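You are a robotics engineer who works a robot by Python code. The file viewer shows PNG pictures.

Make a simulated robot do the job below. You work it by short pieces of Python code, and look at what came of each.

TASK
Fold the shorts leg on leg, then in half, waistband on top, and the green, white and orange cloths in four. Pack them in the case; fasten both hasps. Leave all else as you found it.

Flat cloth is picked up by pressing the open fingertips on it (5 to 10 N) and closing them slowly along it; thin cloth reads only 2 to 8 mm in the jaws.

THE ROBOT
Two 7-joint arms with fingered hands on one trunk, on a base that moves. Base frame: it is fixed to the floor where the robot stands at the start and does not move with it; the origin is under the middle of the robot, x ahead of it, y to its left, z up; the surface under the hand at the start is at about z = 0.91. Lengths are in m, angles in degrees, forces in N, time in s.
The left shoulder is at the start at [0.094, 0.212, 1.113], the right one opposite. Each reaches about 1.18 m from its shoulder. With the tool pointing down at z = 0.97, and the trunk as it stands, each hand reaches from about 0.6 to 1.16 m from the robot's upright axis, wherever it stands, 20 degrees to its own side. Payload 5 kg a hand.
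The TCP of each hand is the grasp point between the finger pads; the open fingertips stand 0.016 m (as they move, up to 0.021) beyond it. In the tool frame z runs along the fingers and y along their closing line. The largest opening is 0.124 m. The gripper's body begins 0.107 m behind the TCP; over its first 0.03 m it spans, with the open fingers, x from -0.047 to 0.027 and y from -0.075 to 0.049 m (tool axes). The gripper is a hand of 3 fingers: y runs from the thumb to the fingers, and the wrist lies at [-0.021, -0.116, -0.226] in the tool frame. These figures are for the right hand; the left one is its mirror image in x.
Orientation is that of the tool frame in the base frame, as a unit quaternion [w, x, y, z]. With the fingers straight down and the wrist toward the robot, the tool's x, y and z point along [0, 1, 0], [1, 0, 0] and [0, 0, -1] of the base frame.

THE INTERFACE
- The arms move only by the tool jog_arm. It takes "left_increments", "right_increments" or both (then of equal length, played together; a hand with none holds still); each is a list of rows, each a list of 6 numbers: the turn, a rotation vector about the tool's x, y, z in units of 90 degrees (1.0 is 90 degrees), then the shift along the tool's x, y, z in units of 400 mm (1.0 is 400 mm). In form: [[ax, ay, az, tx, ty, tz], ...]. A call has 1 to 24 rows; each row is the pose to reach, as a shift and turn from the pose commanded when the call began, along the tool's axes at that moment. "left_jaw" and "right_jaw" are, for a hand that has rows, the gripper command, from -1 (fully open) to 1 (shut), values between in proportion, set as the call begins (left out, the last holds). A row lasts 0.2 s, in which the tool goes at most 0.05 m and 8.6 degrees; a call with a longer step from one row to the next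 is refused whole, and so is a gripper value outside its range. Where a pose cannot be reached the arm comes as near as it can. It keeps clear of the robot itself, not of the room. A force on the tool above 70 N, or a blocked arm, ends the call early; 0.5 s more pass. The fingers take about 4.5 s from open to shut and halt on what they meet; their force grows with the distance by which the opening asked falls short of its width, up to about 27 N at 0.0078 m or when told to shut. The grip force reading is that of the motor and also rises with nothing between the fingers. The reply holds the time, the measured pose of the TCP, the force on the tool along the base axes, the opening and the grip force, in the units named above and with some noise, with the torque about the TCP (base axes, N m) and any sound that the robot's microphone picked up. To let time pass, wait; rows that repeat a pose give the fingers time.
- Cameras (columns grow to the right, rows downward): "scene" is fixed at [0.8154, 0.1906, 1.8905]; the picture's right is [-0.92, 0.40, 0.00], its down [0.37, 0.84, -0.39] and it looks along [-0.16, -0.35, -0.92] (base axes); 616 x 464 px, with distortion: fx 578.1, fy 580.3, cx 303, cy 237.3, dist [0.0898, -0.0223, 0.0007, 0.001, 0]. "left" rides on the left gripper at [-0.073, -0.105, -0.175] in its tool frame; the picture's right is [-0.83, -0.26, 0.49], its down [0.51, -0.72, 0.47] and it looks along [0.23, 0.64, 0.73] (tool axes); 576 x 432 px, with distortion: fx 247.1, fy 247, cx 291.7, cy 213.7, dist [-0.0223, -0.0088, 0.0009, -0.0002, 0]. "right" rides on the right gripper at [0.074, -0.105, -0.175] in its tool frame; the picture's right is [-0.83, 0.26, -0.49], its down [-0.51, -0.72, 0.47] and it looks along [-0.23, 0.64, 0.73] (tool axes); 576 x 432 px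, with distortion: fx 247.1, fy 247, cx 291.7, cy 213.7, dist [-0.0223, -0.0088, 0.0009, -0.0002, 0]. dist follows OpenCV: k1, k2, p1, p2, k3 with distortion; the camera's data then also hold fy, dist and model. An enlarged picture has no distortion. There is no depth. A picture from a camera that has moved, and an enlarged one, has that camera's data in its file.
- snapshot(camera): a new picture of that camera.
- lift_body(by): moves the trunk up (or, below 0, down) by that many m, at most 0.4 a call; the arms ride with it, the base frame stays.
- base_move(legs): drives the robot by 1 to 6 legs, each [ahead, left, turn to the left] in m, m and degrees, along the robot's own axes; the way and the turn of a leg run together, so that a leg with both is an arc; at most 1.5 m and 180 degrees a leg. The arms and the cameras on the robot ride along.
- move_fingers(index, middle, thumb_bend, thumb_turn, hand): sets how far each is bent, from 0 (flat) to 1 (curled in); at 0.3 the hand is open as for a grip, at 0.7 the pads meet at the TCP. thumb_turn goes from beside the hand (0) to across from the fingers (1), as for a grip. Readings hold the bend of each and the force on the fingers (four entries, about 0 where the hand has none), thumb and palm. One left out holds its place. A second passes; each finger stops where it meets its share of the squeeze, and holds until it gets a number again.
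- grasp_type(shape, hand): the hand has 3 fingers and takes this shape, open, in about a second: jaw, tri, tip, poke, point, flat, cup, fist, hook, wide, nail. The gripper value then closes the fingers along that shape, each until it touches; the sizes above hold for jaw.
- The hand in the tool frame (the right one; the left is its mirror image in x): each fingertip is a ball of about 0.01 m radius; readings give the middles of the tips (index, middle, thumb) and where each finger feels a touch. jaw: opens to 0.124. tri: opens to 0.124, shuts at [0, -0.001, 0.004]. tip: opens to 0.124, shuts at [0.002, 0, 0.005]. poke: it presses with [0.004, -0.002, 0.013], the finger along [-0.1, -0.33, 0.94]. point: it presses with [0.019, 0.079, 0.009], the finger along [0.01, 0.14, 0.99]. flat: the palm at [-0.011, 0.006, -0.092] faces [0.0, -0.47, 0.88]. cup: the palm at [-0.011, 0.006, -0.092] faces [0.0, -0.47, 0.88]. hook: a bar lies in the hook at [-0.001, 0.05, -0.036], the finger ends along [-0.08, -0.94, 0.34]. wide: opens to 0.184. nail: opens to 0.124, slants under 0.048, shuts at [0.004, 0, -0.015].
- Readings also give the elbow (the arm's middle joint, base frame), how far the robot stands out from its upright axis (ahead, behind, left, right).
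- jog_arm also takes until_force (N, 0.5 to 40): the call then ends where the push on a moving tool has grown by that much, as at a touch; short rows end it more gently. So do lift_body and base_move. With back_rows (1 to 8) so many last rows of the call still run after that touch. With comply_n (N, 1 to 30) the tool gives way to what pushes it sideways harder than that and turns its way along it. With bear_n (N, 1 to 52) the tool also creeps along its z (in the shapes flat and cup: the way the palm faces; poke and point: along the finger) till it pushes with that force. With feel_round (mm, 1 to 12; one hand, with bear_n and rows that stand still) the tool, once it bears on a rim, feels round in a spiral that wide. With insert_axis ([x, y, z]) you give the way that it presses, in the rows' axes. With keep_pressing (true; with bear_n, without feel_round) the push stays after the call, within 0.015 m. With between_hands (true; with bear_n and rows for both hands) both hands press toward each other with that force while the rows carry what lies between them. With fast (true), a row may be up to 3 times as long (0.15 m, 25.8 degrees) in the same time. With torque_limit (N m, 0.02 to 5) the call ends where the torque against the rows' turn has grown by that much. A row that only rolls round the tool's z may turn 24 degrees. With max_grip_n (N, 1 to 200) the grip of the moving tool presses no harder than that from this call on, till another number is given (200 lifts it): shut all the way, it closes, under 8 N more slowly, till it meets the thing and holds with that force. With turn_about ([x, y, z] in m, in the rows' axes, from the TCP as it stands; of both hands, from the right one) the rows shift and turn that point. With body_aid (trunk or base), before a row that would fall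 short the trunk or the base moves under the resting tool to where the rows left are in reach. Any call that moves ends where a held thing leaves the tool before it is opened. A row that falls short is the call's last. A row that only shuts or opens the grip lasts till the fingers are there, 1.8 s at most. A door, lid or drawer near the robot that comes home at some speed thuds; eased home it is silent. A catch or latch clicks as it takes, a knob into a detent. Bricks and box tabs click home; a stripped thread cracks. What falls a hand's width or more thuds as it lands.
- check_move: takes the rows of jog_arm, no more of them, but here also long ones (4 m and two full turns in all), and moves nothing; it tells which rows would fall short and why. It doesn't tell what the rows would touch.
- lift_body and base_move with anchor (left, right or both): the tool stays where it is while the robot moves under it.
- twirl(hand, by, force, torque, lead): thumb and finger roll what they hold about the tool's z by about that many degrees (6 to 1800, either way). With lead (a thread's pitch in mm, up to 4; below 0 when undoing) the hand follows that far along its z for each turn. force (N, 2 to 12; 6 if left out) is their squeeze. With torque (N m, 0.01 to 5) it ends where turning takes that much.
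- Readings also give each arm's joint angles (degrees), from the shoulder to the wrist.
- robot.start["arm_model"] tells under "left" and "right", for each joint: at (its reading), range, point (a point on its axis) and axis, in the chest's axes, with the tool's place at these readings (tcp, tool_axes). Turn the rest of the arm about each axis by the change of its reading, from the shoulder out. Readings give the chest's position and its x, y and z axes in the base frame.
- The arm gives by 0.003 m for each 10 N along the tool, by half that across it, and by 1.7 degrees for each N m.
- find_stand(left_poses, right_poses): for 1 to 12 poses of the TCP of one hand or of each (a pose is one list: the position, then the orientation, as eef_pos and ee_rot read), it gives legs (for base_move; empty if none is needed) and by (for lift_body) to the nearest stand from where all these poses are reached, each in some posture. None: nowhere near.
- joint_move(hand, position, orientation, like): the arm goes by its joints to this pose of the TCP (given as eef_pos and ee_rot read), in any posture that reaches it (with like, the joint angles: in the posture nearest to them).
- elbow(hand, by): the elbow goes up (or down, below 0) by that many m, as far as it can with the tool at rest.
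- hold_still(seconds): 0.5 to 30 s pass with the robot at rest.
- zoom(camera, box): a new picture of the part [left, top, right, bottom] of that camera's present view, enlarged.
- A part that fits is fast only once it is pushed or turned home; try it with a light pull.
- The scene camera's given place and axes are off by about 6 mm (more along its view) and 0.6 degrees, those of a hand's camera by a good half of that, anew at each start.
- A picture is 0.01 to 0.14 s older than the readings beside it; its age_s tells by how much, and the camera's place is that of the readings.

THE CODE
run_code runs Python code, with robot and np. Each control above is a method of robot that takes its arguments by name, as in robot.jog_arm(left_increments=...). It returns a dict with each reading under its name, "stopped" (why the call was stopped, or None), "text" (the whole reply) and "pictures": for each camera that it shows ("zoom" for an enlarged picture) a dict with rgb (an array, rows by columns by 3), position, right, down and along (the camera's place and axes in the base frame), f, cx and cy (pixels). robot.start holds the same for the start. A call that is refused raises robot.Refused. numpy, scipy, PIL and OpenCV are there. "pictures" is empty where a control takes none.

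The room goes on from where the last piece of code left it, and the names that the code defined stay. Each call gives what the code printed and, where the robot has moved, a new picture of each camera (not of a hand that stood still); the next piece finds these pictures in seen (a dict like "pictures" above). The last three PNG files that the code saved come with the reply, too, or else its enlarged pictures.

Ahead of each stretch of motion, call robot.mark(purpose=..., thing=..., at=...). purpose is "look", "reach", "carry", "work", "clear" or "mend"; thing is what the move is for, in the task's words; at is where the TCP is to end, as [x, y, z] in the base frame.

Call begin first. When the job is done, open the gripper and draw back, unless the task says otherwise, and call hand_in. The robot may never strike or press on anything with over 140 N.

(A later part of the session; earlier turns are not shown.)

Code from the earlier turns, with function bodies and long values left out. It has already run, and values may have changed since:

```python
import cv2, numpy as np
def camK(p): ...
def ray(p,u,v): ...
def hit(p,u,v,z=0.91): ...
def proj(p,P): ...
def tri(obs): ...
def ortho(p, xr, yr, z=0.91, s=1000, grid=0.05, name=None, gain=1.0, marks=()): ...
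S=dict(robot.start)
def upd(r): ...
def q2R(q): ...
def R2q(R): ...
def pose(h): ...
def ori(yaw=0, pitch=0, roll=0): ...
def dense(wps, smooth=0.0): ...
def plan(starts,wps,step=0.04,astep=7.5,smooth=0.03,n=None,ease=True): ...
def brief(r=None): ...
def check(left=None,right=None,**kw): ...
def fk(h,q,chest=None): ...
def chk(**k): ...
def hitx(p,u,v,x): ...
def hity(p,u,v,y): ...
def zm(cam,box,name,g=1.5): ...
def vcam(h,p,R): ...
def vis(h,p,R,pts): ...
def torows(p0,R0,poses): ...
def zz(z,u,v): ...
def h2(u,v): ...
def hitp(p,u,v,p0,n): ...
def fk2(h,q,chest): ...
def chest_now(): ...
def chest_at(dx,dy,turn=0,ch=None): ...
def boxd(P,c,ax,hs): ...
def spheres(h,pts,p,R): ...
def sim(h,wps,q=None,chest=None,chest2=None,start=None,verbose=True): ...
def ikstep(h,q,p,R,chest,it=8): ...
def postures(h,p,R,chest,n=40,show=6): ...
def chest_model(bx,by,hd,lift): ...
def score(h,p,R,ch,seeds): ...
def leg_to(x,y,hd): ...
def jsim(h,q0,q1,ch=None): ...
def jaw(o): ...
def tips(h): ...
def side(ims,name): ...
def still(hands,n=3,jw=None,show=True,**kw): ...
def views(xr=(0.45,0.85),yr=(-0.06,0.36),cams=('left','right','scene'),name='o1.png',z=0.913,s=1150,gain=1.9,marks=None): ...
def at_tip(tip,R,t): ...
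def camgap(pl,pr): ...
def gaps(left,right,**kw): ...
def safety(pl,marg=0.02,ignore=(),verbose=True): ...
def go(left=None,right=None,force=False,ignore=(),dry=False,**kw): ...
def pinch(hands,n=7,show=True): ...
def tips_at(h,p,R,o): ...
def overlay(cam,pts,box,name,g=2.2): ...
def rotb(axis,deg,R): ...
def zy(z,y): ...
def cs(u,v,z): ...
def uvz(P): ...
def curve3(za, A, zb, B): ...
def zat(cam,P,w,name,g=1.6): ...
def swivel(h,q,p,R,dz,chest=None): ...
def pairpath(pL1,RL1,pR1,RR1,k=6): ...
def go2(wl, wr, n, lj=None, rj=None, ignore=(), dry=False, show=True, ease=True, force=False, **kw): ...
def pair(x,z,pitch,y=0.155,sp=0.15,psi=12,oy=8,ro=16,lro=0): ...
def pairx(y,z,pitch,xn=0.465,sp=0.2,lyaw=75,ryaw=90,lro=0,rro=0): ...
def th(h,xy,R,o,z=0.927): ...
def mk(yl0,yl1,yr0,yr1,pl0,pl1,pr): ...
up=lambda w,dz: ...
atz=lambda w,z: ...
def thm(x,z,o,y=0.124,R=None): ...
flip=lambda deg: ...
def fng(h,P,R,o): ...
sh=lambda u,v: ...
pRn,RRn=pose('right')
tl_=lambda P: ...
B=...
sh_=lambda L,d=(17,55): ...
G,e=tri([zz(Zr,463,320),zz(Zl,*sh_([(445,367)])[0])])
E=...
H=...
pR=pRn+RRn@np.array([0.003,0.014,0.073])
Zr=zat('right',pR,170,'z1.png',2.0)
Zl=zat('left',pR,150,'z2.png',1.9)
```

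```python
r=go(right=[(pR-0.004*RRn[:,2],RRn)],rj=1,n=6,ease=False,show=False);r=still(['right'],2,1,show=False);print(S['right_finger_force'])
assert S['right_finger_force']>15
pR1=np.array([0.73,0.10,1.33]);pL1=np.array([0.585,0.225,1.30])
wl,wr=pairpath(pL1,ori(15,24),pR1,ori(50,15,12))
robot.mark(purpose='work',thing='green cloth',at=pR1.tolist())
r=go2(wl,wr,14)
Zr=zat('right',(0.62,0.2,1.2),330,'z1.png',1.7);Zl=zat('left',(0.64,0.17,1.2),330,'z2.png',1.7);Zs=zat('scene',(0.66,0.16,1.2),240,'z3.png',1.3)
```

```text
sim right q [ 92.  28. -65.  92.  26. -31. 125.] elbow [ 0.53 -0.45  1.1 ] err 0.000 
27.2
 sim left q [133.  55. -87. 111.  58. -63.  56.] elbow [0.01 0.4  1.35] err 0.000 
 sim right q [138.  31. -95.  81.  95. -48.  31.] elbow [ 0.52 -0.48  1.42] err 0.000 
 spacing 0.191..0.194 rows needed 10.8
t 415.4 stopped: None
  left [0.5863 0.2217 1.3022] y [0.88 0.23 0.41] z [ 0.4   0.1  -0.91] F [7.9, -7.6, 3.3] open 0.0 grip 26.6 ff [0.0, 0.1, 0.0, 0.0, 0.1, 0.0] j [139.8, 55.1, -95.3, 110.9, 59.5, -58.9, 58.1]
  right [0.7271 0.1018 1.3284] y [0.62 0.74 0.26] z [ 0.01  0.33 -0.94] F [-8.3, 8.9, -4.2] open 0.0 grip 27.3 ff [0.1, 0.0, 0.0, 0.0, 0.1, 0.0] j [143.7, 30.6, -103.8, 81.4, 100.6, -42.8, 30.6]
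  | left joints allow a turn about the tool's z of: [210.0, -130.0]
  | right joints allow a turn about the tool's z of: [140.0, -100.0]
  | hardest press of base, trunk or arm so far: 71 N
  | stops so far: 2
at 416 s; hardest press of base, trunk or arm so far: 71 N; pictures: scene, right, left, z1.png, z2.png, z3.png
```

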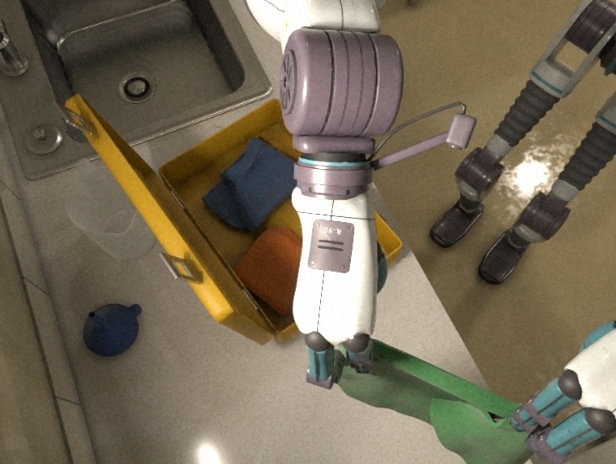

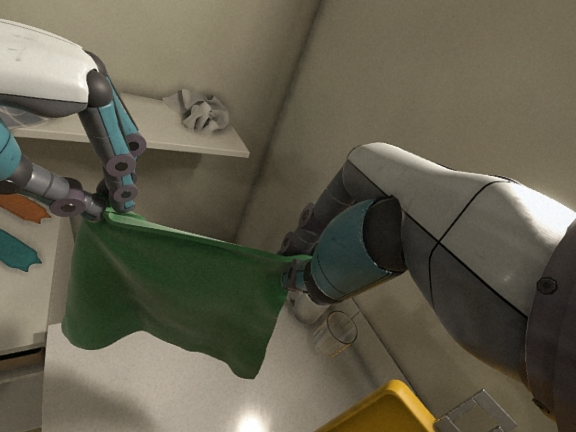

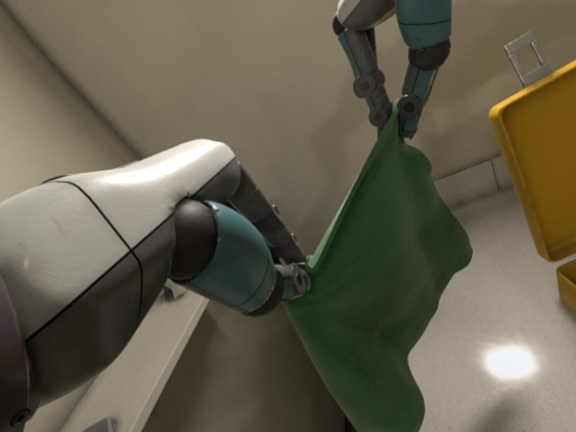

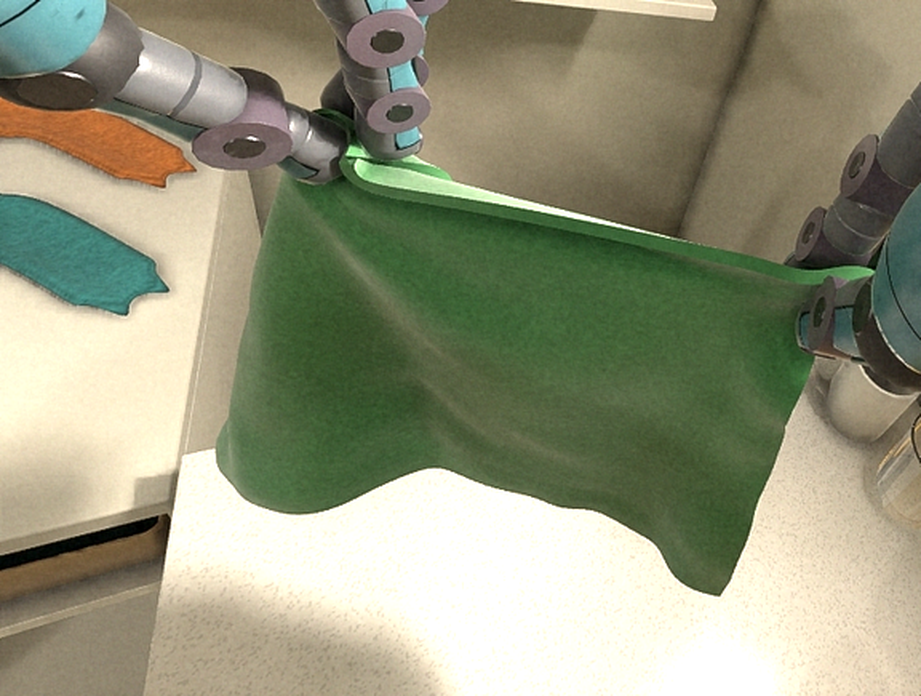

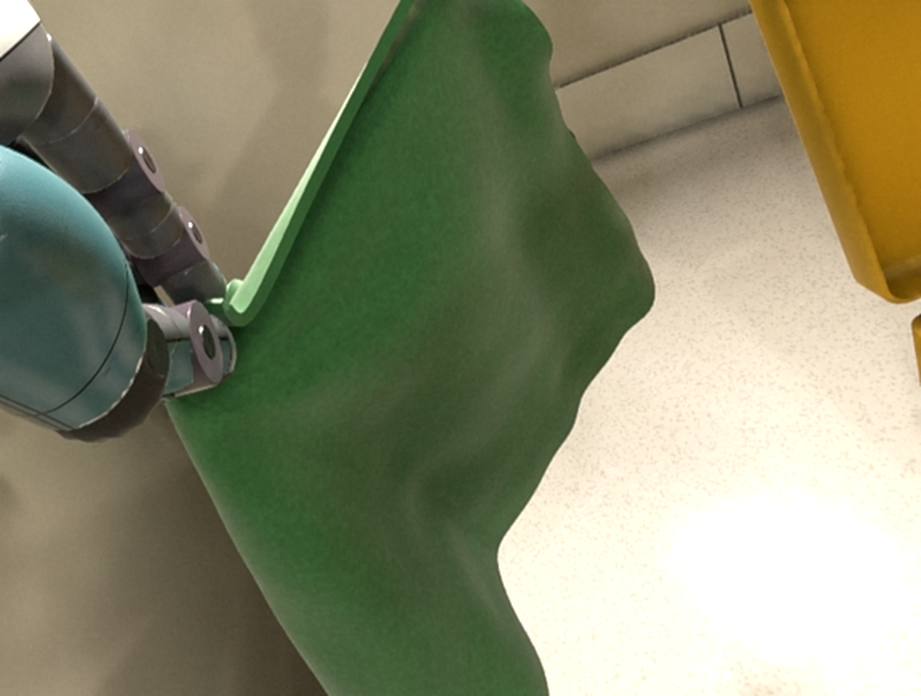

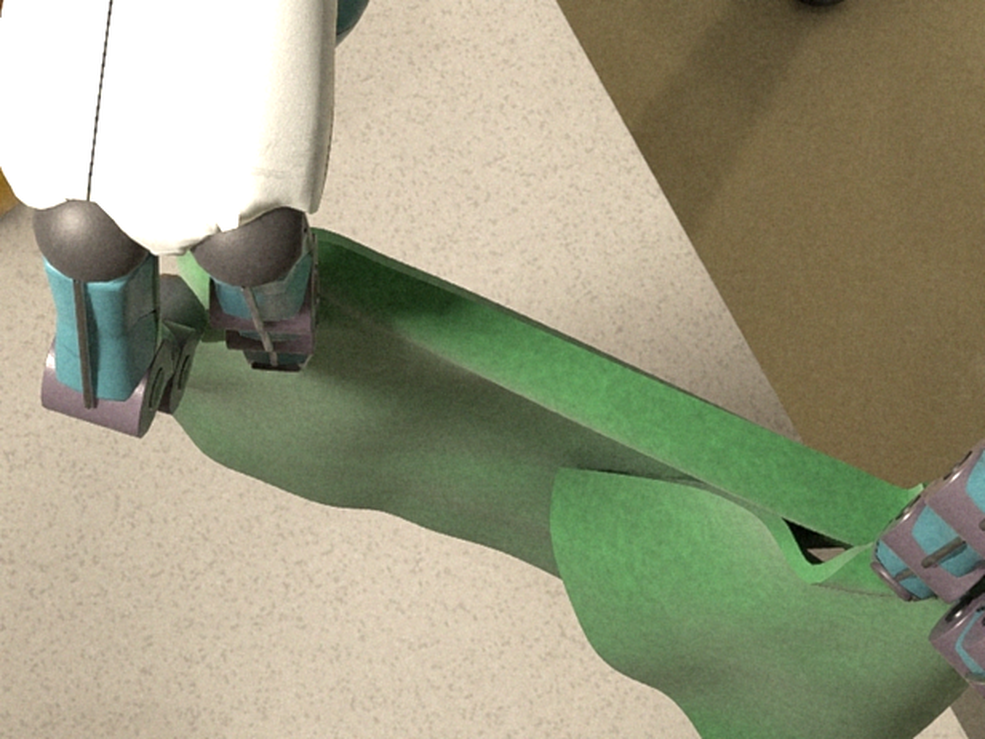

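```python
pL0,RL0=pose('left');pR0,RR0=pose('right')
r=go(left=[(pL0+[0.025,-0.02,-0.02],RL0)],n=3,show=False)
r=still(['left'],3,jaw(0.04),show=False)
robot.mark(purpose='reach',thing='green cloth',at=[0.56,0.27,1.12])
wl=[((0.575,0.245,1.28),ori(12,24)),((0.55,0.27,1.2),ori(10,18,-20)),((0.56,0.27,1.13),ori(8,12,-35))]
wr=[((0.725,0.11,1.345),ori(50,15,12)),((0.72,0.12,1.37),ori(50,15,12)),((0.715,0.13,1.39),ori(50,15,12))]
r=go2(wl,wr,10)
r=upd(robot.hold_still(seconds=1.0))
Zr=zat('right',(0.70,0.15,1.15),330,'z1.png',1.7);Zl=zat('left',(0.70,0.15,1.12),330,'z2.png',1.7);Zs=zat('scene',(0.70,0.15,1.1),240,'z3.png',1.3)
```

```text
sim left q [136.  52. -94. 110.  56. -60.  61.] elbow [0.04 0.39 1.37] err 0.000 
 sim left q [115.  65. -88.  97. 114. -36.  13.] elbow [-0.05  0.42  1.26] err 0.000 {('shelf', 'elbow'): 0.022, ('shelf', 'fore0'): 0.023, ('shelf', 'fore1'): 0.022}
 sim right q [141.  27. -93.  75.  98. -52.  30.] elbow [ 0.51 -0.44  1.45] err 0.000 
 spacing 0.180..0.334 rows needed 7.4
Traceback (most recent call last):
  File "code187", line 7, in <module>
    r=go2(wl,wr,10)
  File "code125", line 22, in go2
    if not ok and not force:raise RuntimeError('not moved: clearance check failed')
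                            ^^^^^^^^^^^^^^^^^^^^^^^^^^^^^^^^^^^^^^^^^^^^^^^^^^^^^^^
RuntimeError: not moved: clearance check failed
at 420 s; hardest press of base, trunk or arm so far: 71 N; pictures: scene, left
```

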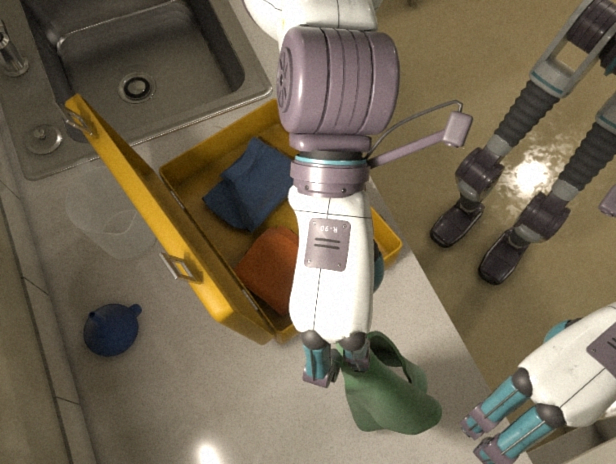

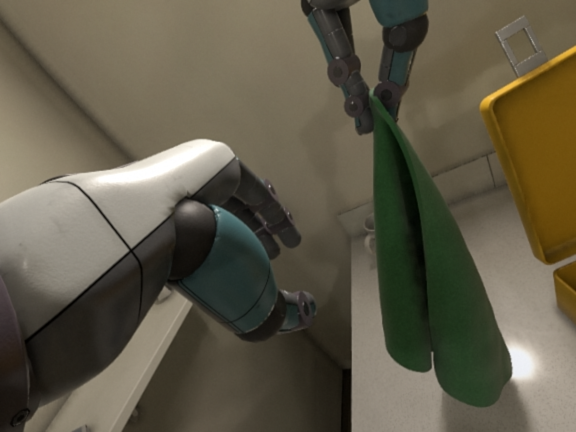

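```python
r=upd(robot.hold_still(seconds=1.0))
Zr=zm('right',[200,200,440,432],'z1.png',1.9);Zl=zm('left',[340,80,560,432],'z2.png',2.0);Zs=zm('scene',[320,325,460,445],'z3.png',1.4)
```

```text
at 426 s; hardest press of base, trunk or arm so far: 71 N; pictures: scene, z1.png, z2.png, z3.png
```

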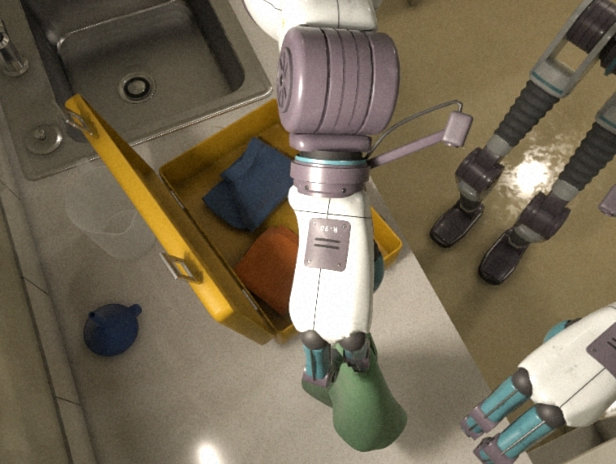

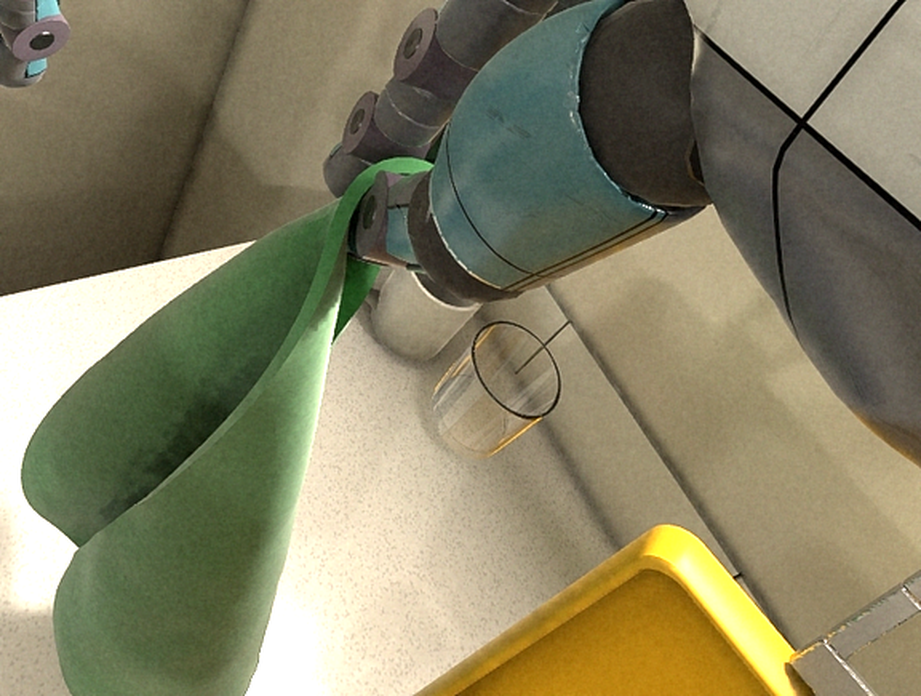

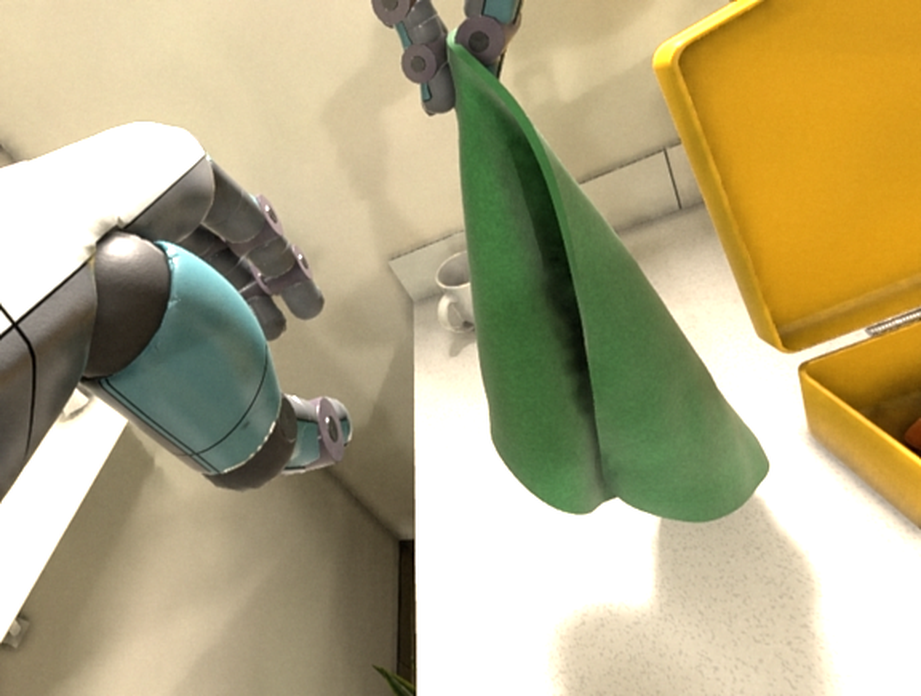

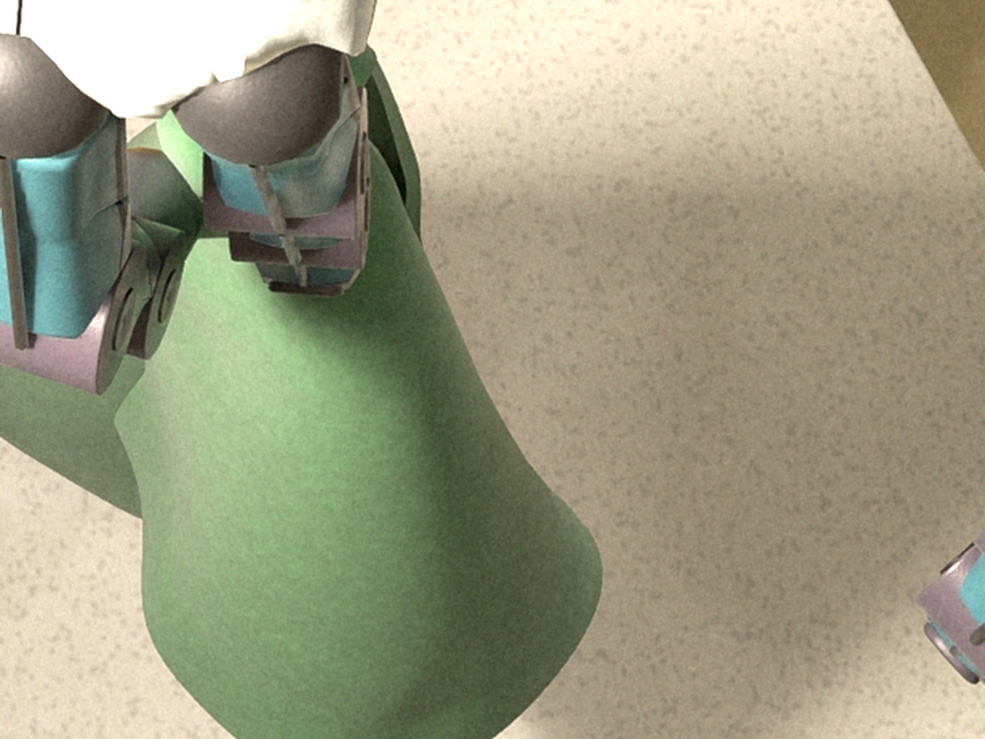

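```python
Zr=zm('right',[200,200,440,432],'z1.png',1.9);Zl=zm('left',[340,80,560,432],'z2.png',2.0)
print([np.ravel(proj(Zl,t))*1.6 for t in tips('right')])
Zl2=zm('left',[400,310,520,420],'z3.png',2.3)
Zr2=zm('right',[170,330,300,432],'z4.png',2.0)
```

```text
[array([432.5174,  88.1197]), array([456.3481,  71.9219]), array([467.2838,  77.1626])]
at 430 s; hardest press of base, trunk or arm so far: 71 N; pictures: z2.png, z3.png, z4.png
```

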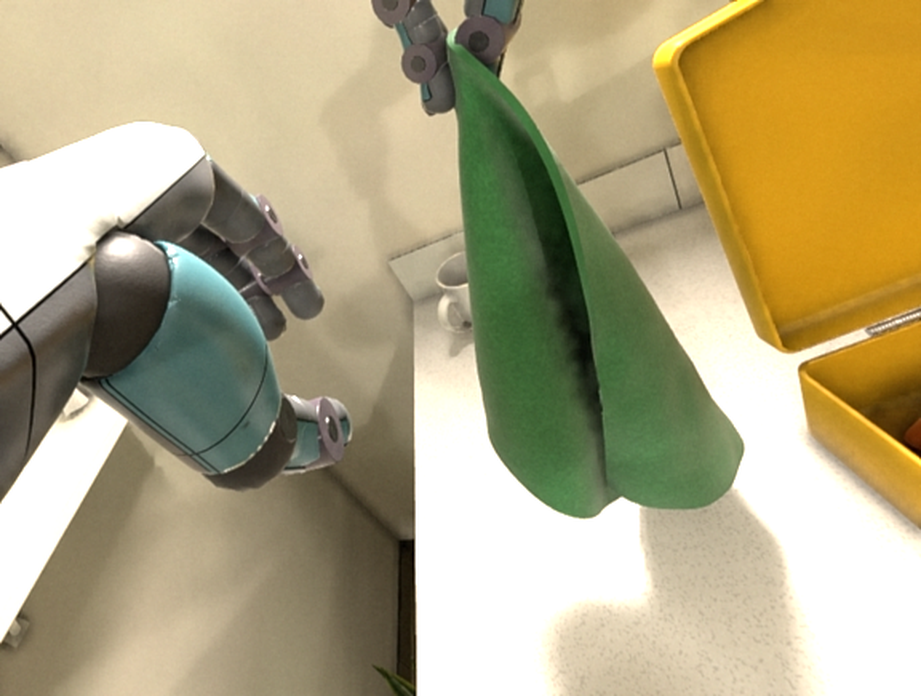

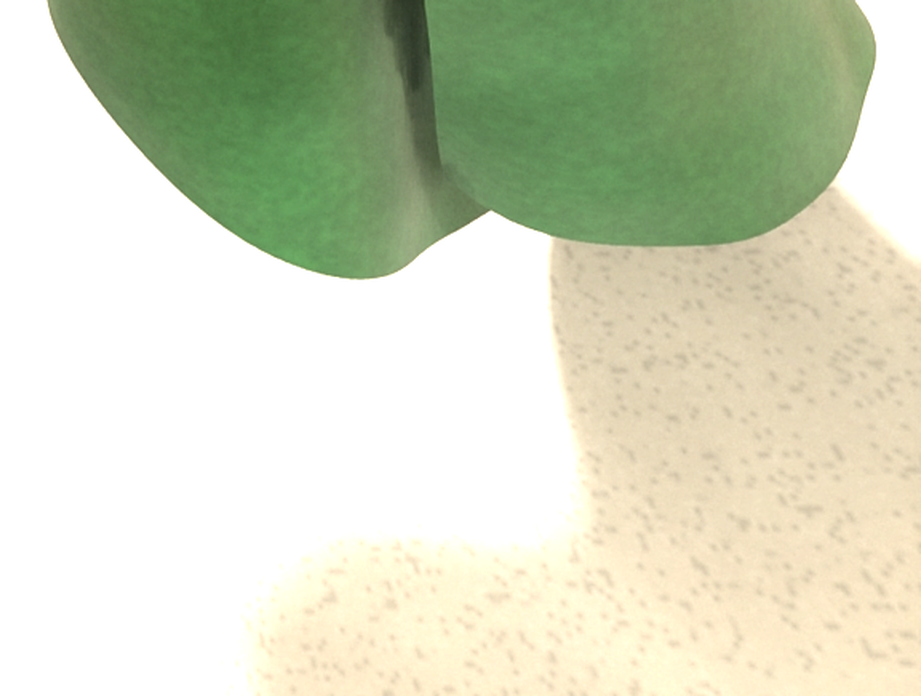

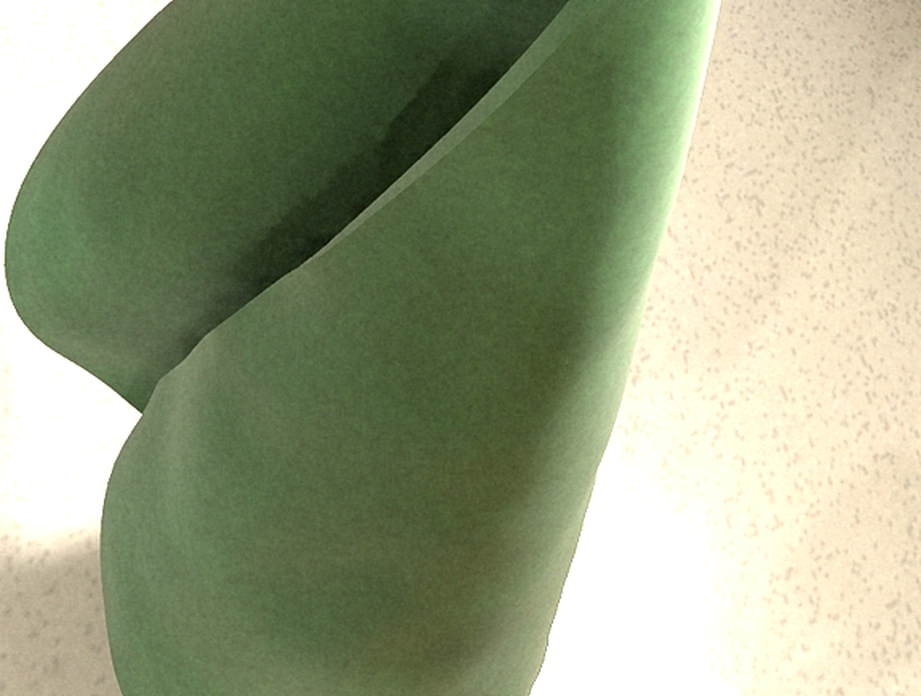

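```python
def shot(spec,g=2.0):
    return [zm(c,b,'z%d.png'%(i+1),g if c!='scene' else 1.4) for i,(c,b) in enumerate(spec)]
Zr,Zl,Zs=shot([('right',[170,230,350,432]),('left',[340,80,560,432]),('scene',[290,325,450,464])])
```

```text
at 433 s; hardest press of base, trunk or arm so far: 71 N; pictures: z1.png, z2.png, z3.png
```

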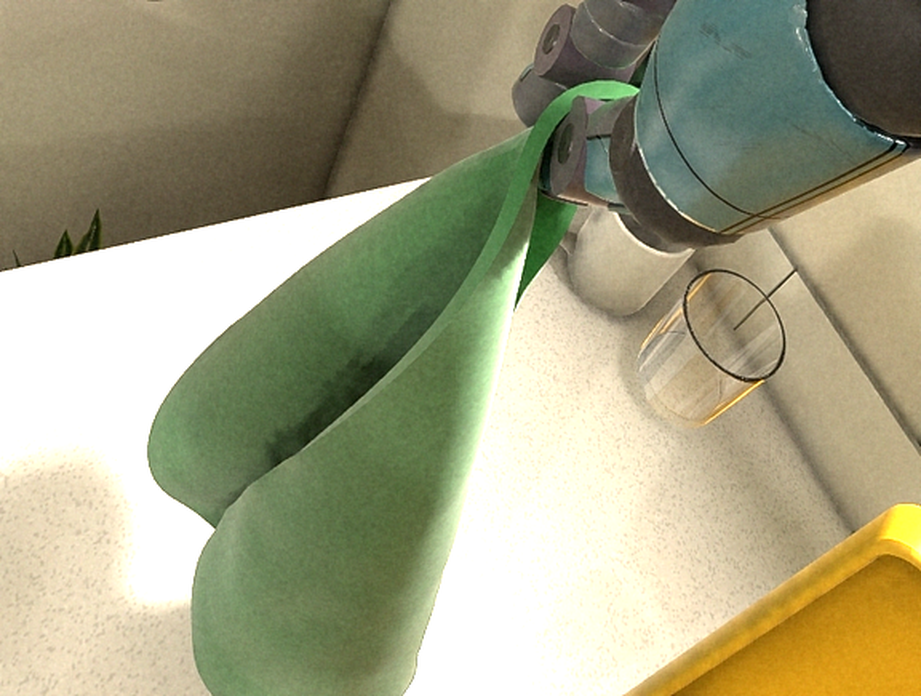

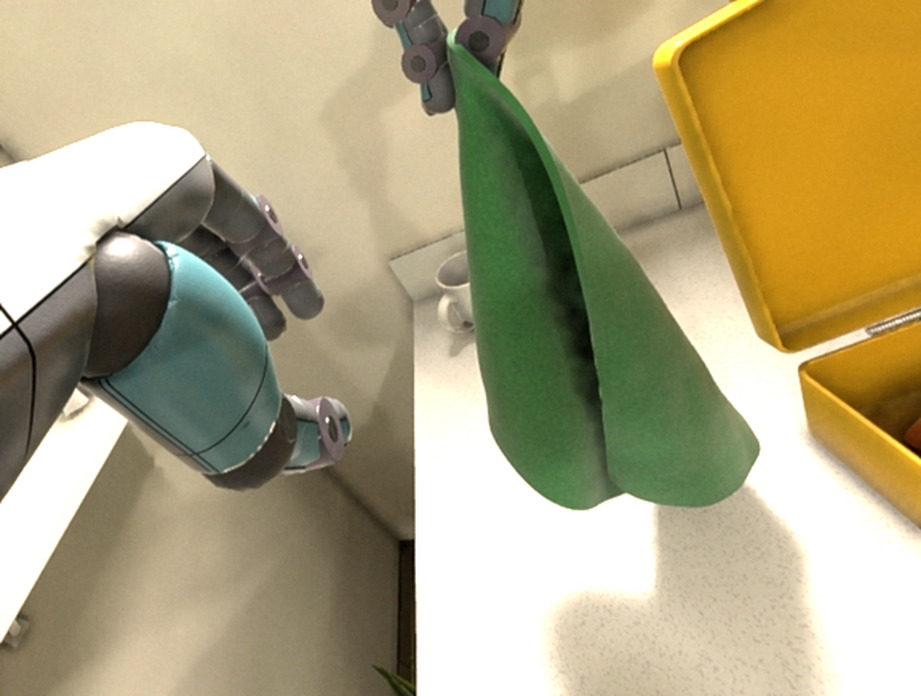

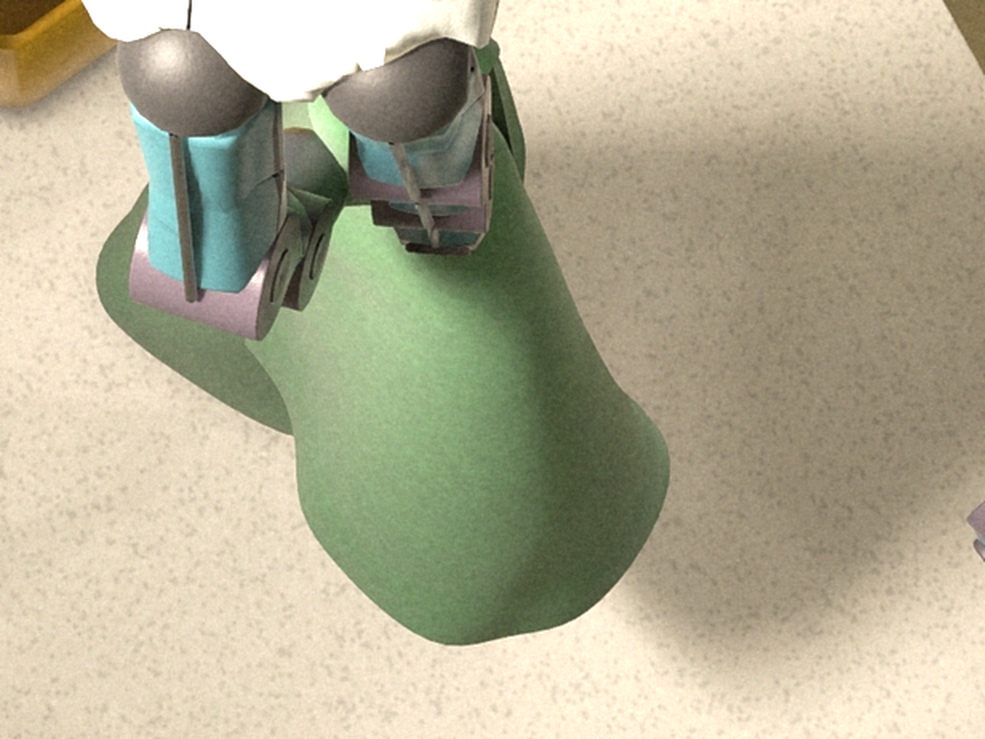

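```python
E=curve3(Zr,[(515,195),(470,285),(420,350),(360,410),(300,455),(245,490),(218,528)],Zl,sh_([(452,35),(510,100),(550,165),(574,240),(588,320),(598,390),(606,450),(608,478),(625,493),(660,503),(700,506)],(5,9)))
print(pose('right')[0])
for z in (0.95,1.0,1.05,1.1):print(z,'lobeS',hit(*zz(Zs,460,645),z).round(3),hit(*zz(Zs,668,470),z).round(3),'lobeL',hit(*zz(Zl,575,500),z).round(3),'lobeR',hit(*zz(Zr,150,460),z).round(3),'flapL',hit(*zz(Zl,700,497),z).round(3),hit(*zz(Zl,754,440),z).round(3))
```

```text
(515, 195) [0.701 0.083 1.328] 0.0 [488.  72.]
(470, 285) [0.697 0.078 1.299] 0.0001 [523. 120.]
(420, 350) [0.69  0.076 1.274] 0.0 [548. 166.]
(360, 410) [0.685 0.079 1.235] 0.0 [569. 234.]
(300, 455) [0.68  0.089 1.181] 0.0 [583. 313.]
(245, 490) [0.674 0.101 1.119] 0.0 [594. 391.]
(218, 528) [0.681 0.119 1.012] 0.0 [608. 473.]
[0.7299 0.0999 1.33  ]
0.95 lobeS [0.709 0.18  0.95 ] [0.634 0.161 0.95 ] lobeL [0.696 0.156 0.95 ] lobeR [0.666 0.177 0.95 ] flapL [0.687 0.068 0.95 ] [0.726 0.016 0.95 ]
1.0 lobeS [0.715 0.18  1.   ] [0.643 0.163 1.   ] lobeL [0.67  0.148 1.   ] lobeR [0.66  0.161 1.   ] flapL [0.663 0.07  1.   ] [0.697 0.024 1.   ]
1.05 lobeS [0.721 0.181 1.05 ] [0.653 0.164 1.05 ] lobeL [0.645 0.141 1.05 ] lobeR [0.654 0.145 1.05 ] flapL [0.638 0.073 1.05 ] [0.668 0.032 1.05 ]
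1.1 lobeS [0.726 0.182 1.1  ] [0.663 0.166 1.1  ] lobeL [0.619 0.134 1.1  ] lobeR [0.648 0.129 1.1  ] flapL [0.614 0.075 1.1  ] [0.639 0.04  1.1  ]
at 433 s; hardest press of base, trunk or arm so far: 71 N; pictures: none, as the robot has not moved
```

```python
for yw in (60,40):
    Re=ori(yw,0,-75);pe=np.array([0.675,0.085,1.20])
    print(Re.round(2).T, camgap((pe,Re),pose('right')))
    sim('left',[((0.61,0.15,1.24),ori(40,12,-35)),(pe-0.05*Re[:,2],Re),(pe+0.02*Re[:,2],Re),((0.665,0.09,1.08),ori(30,0,-75))])
```

```text
[[-0.22  0.13 -0.97]
 [ 0.5   0.87  0.  ]
 [ 0.84 -0.48 -0.26]] 0.0919014446719977
    left [0.61 0.15 1.24] q [126.  54. -87. 114.  55. -58.  97.] elbow [0.03 0.4  1.32] err 0.000
    left [0.633 0.109 1.213] q [ 99.  52. -72. 122.  16. -56. 150.] elbow [0.04 0.4  1.18] err 0.000
    left [0.692 0.075 1.195] q [ 96.  43. -70. 115.  13. -57. 148.] elbow [0.11 0.37 1.15] err 0.000
    left [0.665 0.09  1.08 ] q [100.  51. -87. 102.  35.  -7. 126.] elbow [0.05 0.4  1.18] err 0.000
   clear {'shelf': (0.037, 'elbow')}
[[-0.17  0.2  -0.97]
 [ 0.77  0.64  0.  ]
 [ 0.62 -0.74 -0.26]] 0.0919014446719977
    left [0.61 0.15 1.24] q [126.  54. -87. 114.  55. -58.  97.] elbow [0.03 0.4  1.32] err 0.000
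    left [0.644 0.122 1.213] q [102.  56. -74. 112.  41. -26. 125.] elbow [0.01 0.41 1.2 ] err 0.000
    left [0.687 0.07  1.195] q [ 98.  47. -71. 109.  34. -31. 128.] elbow [0.07 0.38 1.17] err 0.000
    left [0.665 0.09  1.08 ] q [ 97.  51. -83. 102.  44.  -9. 115.] elbow [0.05 0.39 1.16] err 0.000
   clear {'shelf': (0.033, 'elbow')}
at 433 s; hardest press of base, trunk or arm so far: 71 N; pictures: none, as the robot has not moved
```

```python
Re=ori(55,0,-75);pe=np.array([0.678,0.083,1.205])
robot.mark(purpose='reach',thing='green cloth',at=[0.67,0.09,1.08])
r=go(left=[((0.605,0.16,1.245),ori(40,12,-35)),(pe-0.05*Re[:,2]-0.004*Re[:,1],Re)],lj=jaw(0.03))
r=upd(robot.hold_still(seconds=0.5))
Zr,Zl,Zs=shot([('right',[150,230,350,432]),('left',[190,150,490,375]),('scene',[290,325,450,464])])
```

```text
sim left q [101.  53. -73. 120.  20. -49. 147.] elbow [0.03 0.4  1.19] err 0.000 
t 436.4 stopped: None
  left [0.6363 0.1074 1.2171] y [0.57 0.82 0.  ] z [ 0.79 -0.55 -0.26] F [0.2, 0.0, 0.8] open 0.0282 grip 0.1 ff [0.1, 0.1, 0.0, 0.1, 0.0, 0.1] j [105.5, 53.8, -78.6, 120.1, 18.3, -47.7, 151.4]
  right [0.7299 0.0998 1.3299] y [0.62 0.74 0.26] z [ 0.    0.33 -0.94] F [-0.2, 0.9, -1.3] open 0.0 grip 26.5 ff [0.0, 0.1, 0.1, 0.1, 0.0, 0.0] j [143.4, 30.7, -103.2, 81.1, 100.6, -43.2, 30.2]
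  | left joints allow a turn about the tool's z of: [60.0, -80.0]
  | hardest press of base, trunk or arm so far: 71 N
  | stops so far: 2
at 437 s; hardest press of base, trunk or arm so far: 71 N; pictures: scene, left, z1.png, z2.png, z3.png
```

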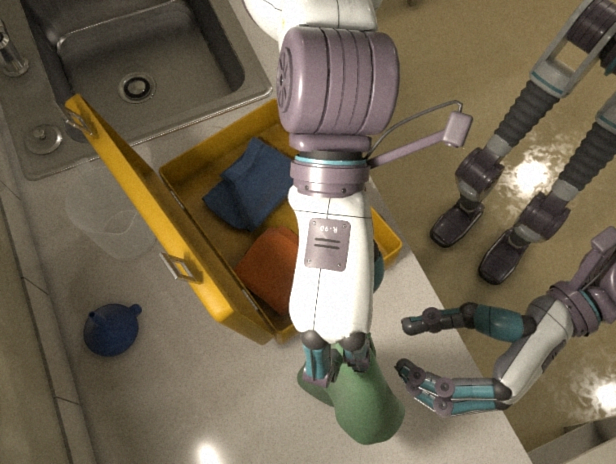

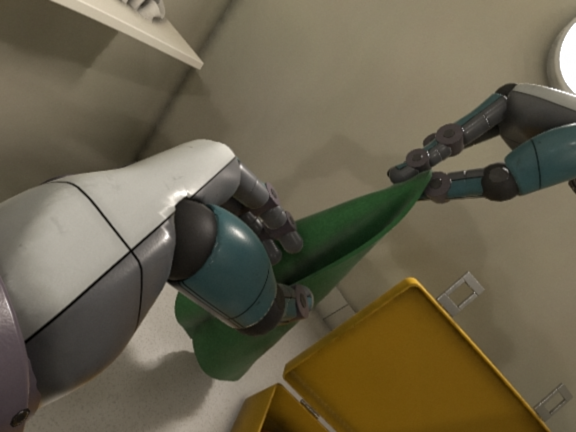

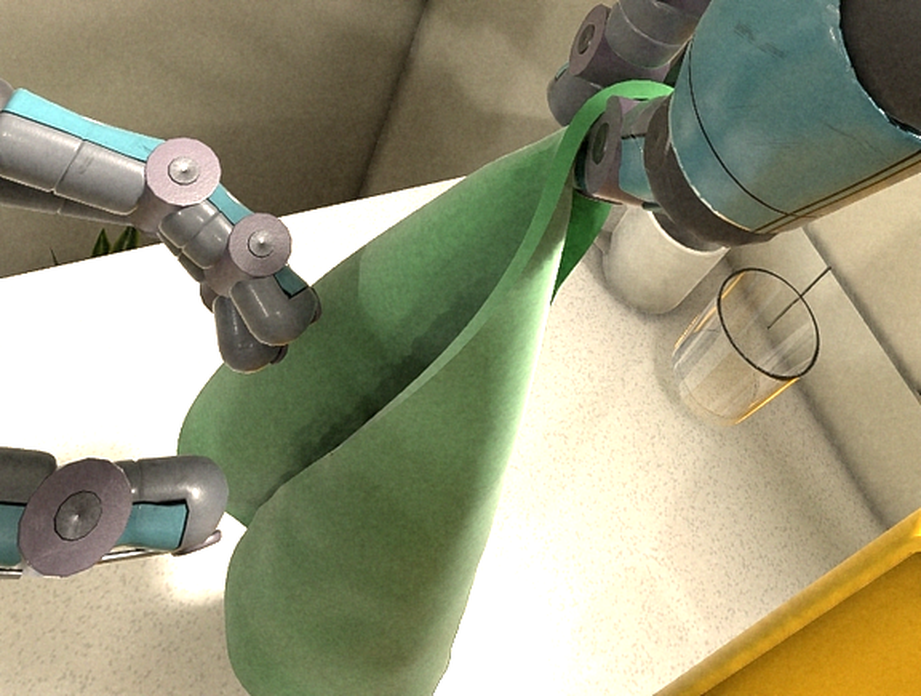

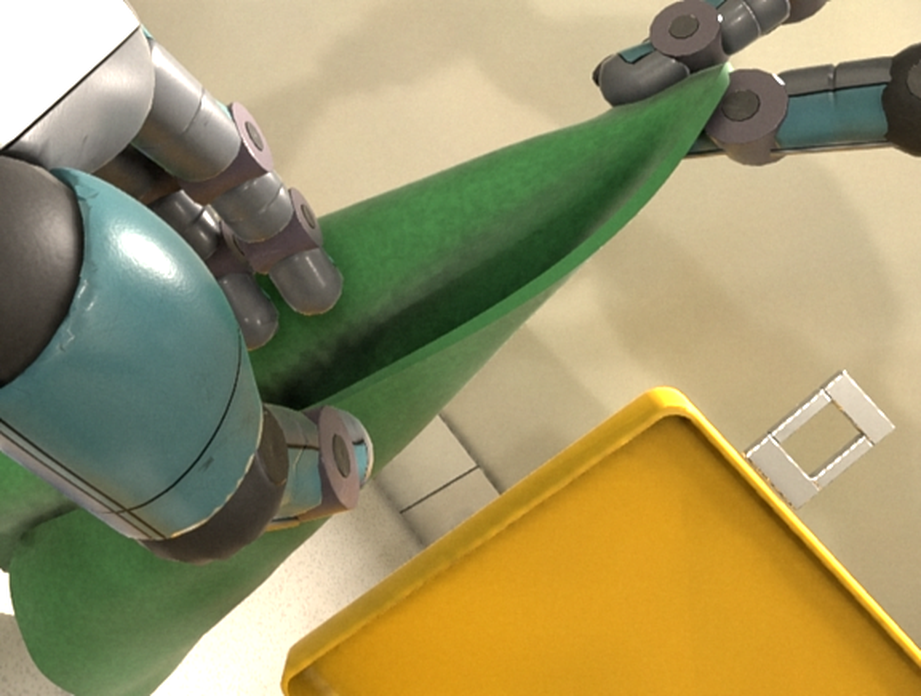

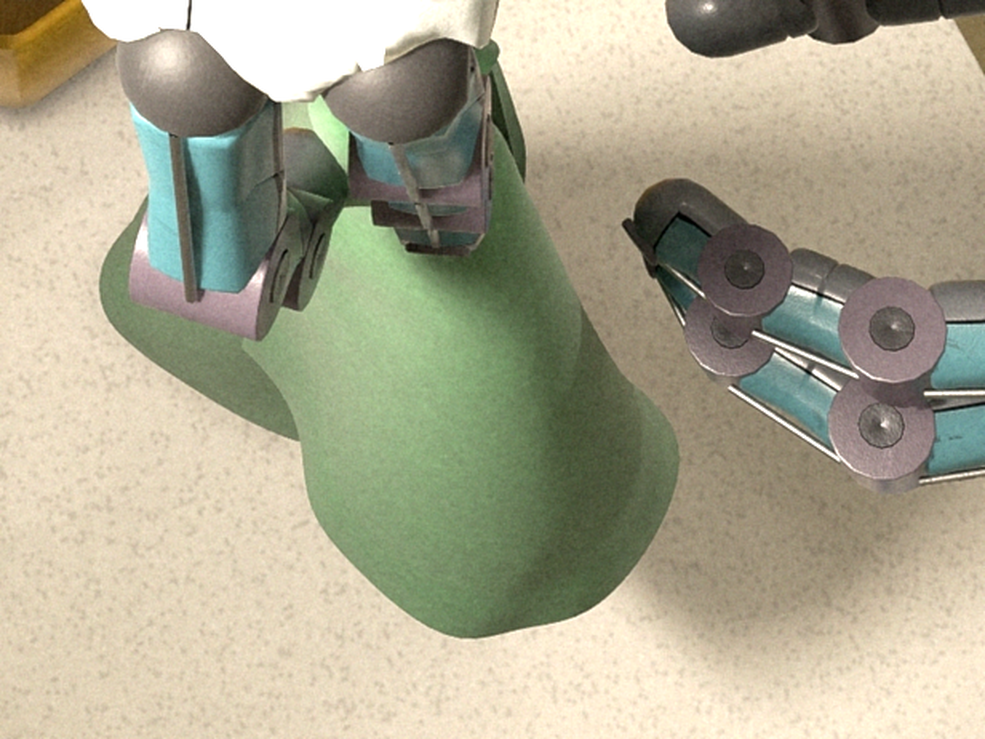

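```python
pLn,RLn=pose('left');tl_=lambda P:(RLn.T@(P-pLn)).round(3)
pr=[np.ravel(proj(Zr,t))*1.6 for t in tips('left')];print(pr)
off=np.mean([np.array(a)-b for a,b in zip([(285,312),(250,340),(188,497)],pr)],axis=0);print(off)
B=[(545,215),(500,290),(450,350),(395,400),(335,448),(285,485),(250,525)]
E=curve3(Zl,[(600,240),(520,300),(440,345),(370,380),(310,408),(25,540)],Zr,[(u-off[0],v-off[1]) for u,v in B]);print([tl_(e) for e in E])
```

```text
[array([250.4363, 305.4689]), array([222.5306, 338.7613]), array([149.3035, 502.0254])]
[33.5765  0.9148]
(600, 240) [0.682 0.077 1.295] 0.0 [445. 315.]
(520, 300) [0.674 0.077 1.267] 0.0 [384. 378.]
(440, 345) [0.668 0.081 1.24 ] 0.0 [338. 418.]
(370, 380) [0.664 0.085 1.215] 0.0 [305. 444.]
(310, 408) [0.661 0.089 1.192] 0.0 [280. 463.]
(25, 540) [0.662 0.117 1.038] 0.0021 [216. 524.]
[array([-0.09 ,  0.001,  0.033]), array([-0.061, -0.003,  0.033]), array([-0.033, -0.004,  0.034]), array([-0.007, -0.003,  0.035]), array([ 0.016, -0.001,  0.036]), array([0.169, 0.021, 0.061])]
at 437 s; hardest press of base, trunk or arm so far: 71 N; pictures: none, as the robot has not moved
```

```python
pR0,RR0=pose('right')
p1=pLn+RLn@np.array([0,-0.013,0.06])
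r=go(left=[(pLn+RLn@np.array([0,-0.013,0.02]),RLn),(p1,RLn)],step=0.02,lj=jaw(0.034),show=False)
Zr=zm('right',[150,230,350,432],'z3.png',2.0)
R2=ori(45,0,-75);p2=p1+np.array([-0.004,-0.002,-0.045])
r=go2([(p2,R2)],[(pR0+[0,0,0.04],RR0)],7)
Zr,Zl=shot([('right',[150,230,350,432]),('left',[170,180,470,405])])
```

```text
sim left q [100.  46. -73. 116.  16. -52. 148.] elbow [0.09 0.38 1.17] err 0.000 
 sim left q [ 97.  48. -75. 113.  18. -36. 143.] elbow [0.07 0.38 1.16] err 0.000 
 sim right q [141.  30. -96.  78.  99. -50.  29.] elbow [ 0.52 -0.47  1.45] err 0.000 
 spacing 0.150..0.224 rows needed 2.4
t 441.4 stopped: None
  left [0.6718 0.061  1.1567] y [0.71 0.71 0.  ] z [ 0.68 -0.68 -0.26] F [0.3, 0.0, 0.6] open 0.0324 grip 0.0 ff [0.0, 0.1, 0.1, 0.0, 0.1, 0.0] j [101.6, 49.0, -81.1, 113.3, 15.2, -35.1, 149.4]
  right [0.7299 0.1004 1.3695] y [0.62 0.74 0.26] z [ 0.    0.33 -0.94] F [0.3, 0.6, -1.2] open 0.0 grip 26.8 ff [0.1, 0.0, 0.1, 0.1, 0.0, 0.0] j [145.0, 29.6, -101.6, 78.0, 103.4, -46.2, 27.8]
  | left joints allow a turn about the tool's z of: [360.0, -150.0]
  | right joints allow a turn about the tool's z of: [130.0, -90.0]
  | hardest press of base, trunk or arm so far: 71 N
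  | stops so far: 2
at 442 s; hardest press of base, trunk or arm so far: 71 N; pictures: scene, right, left, z3.png, z1.png, z2.png
```

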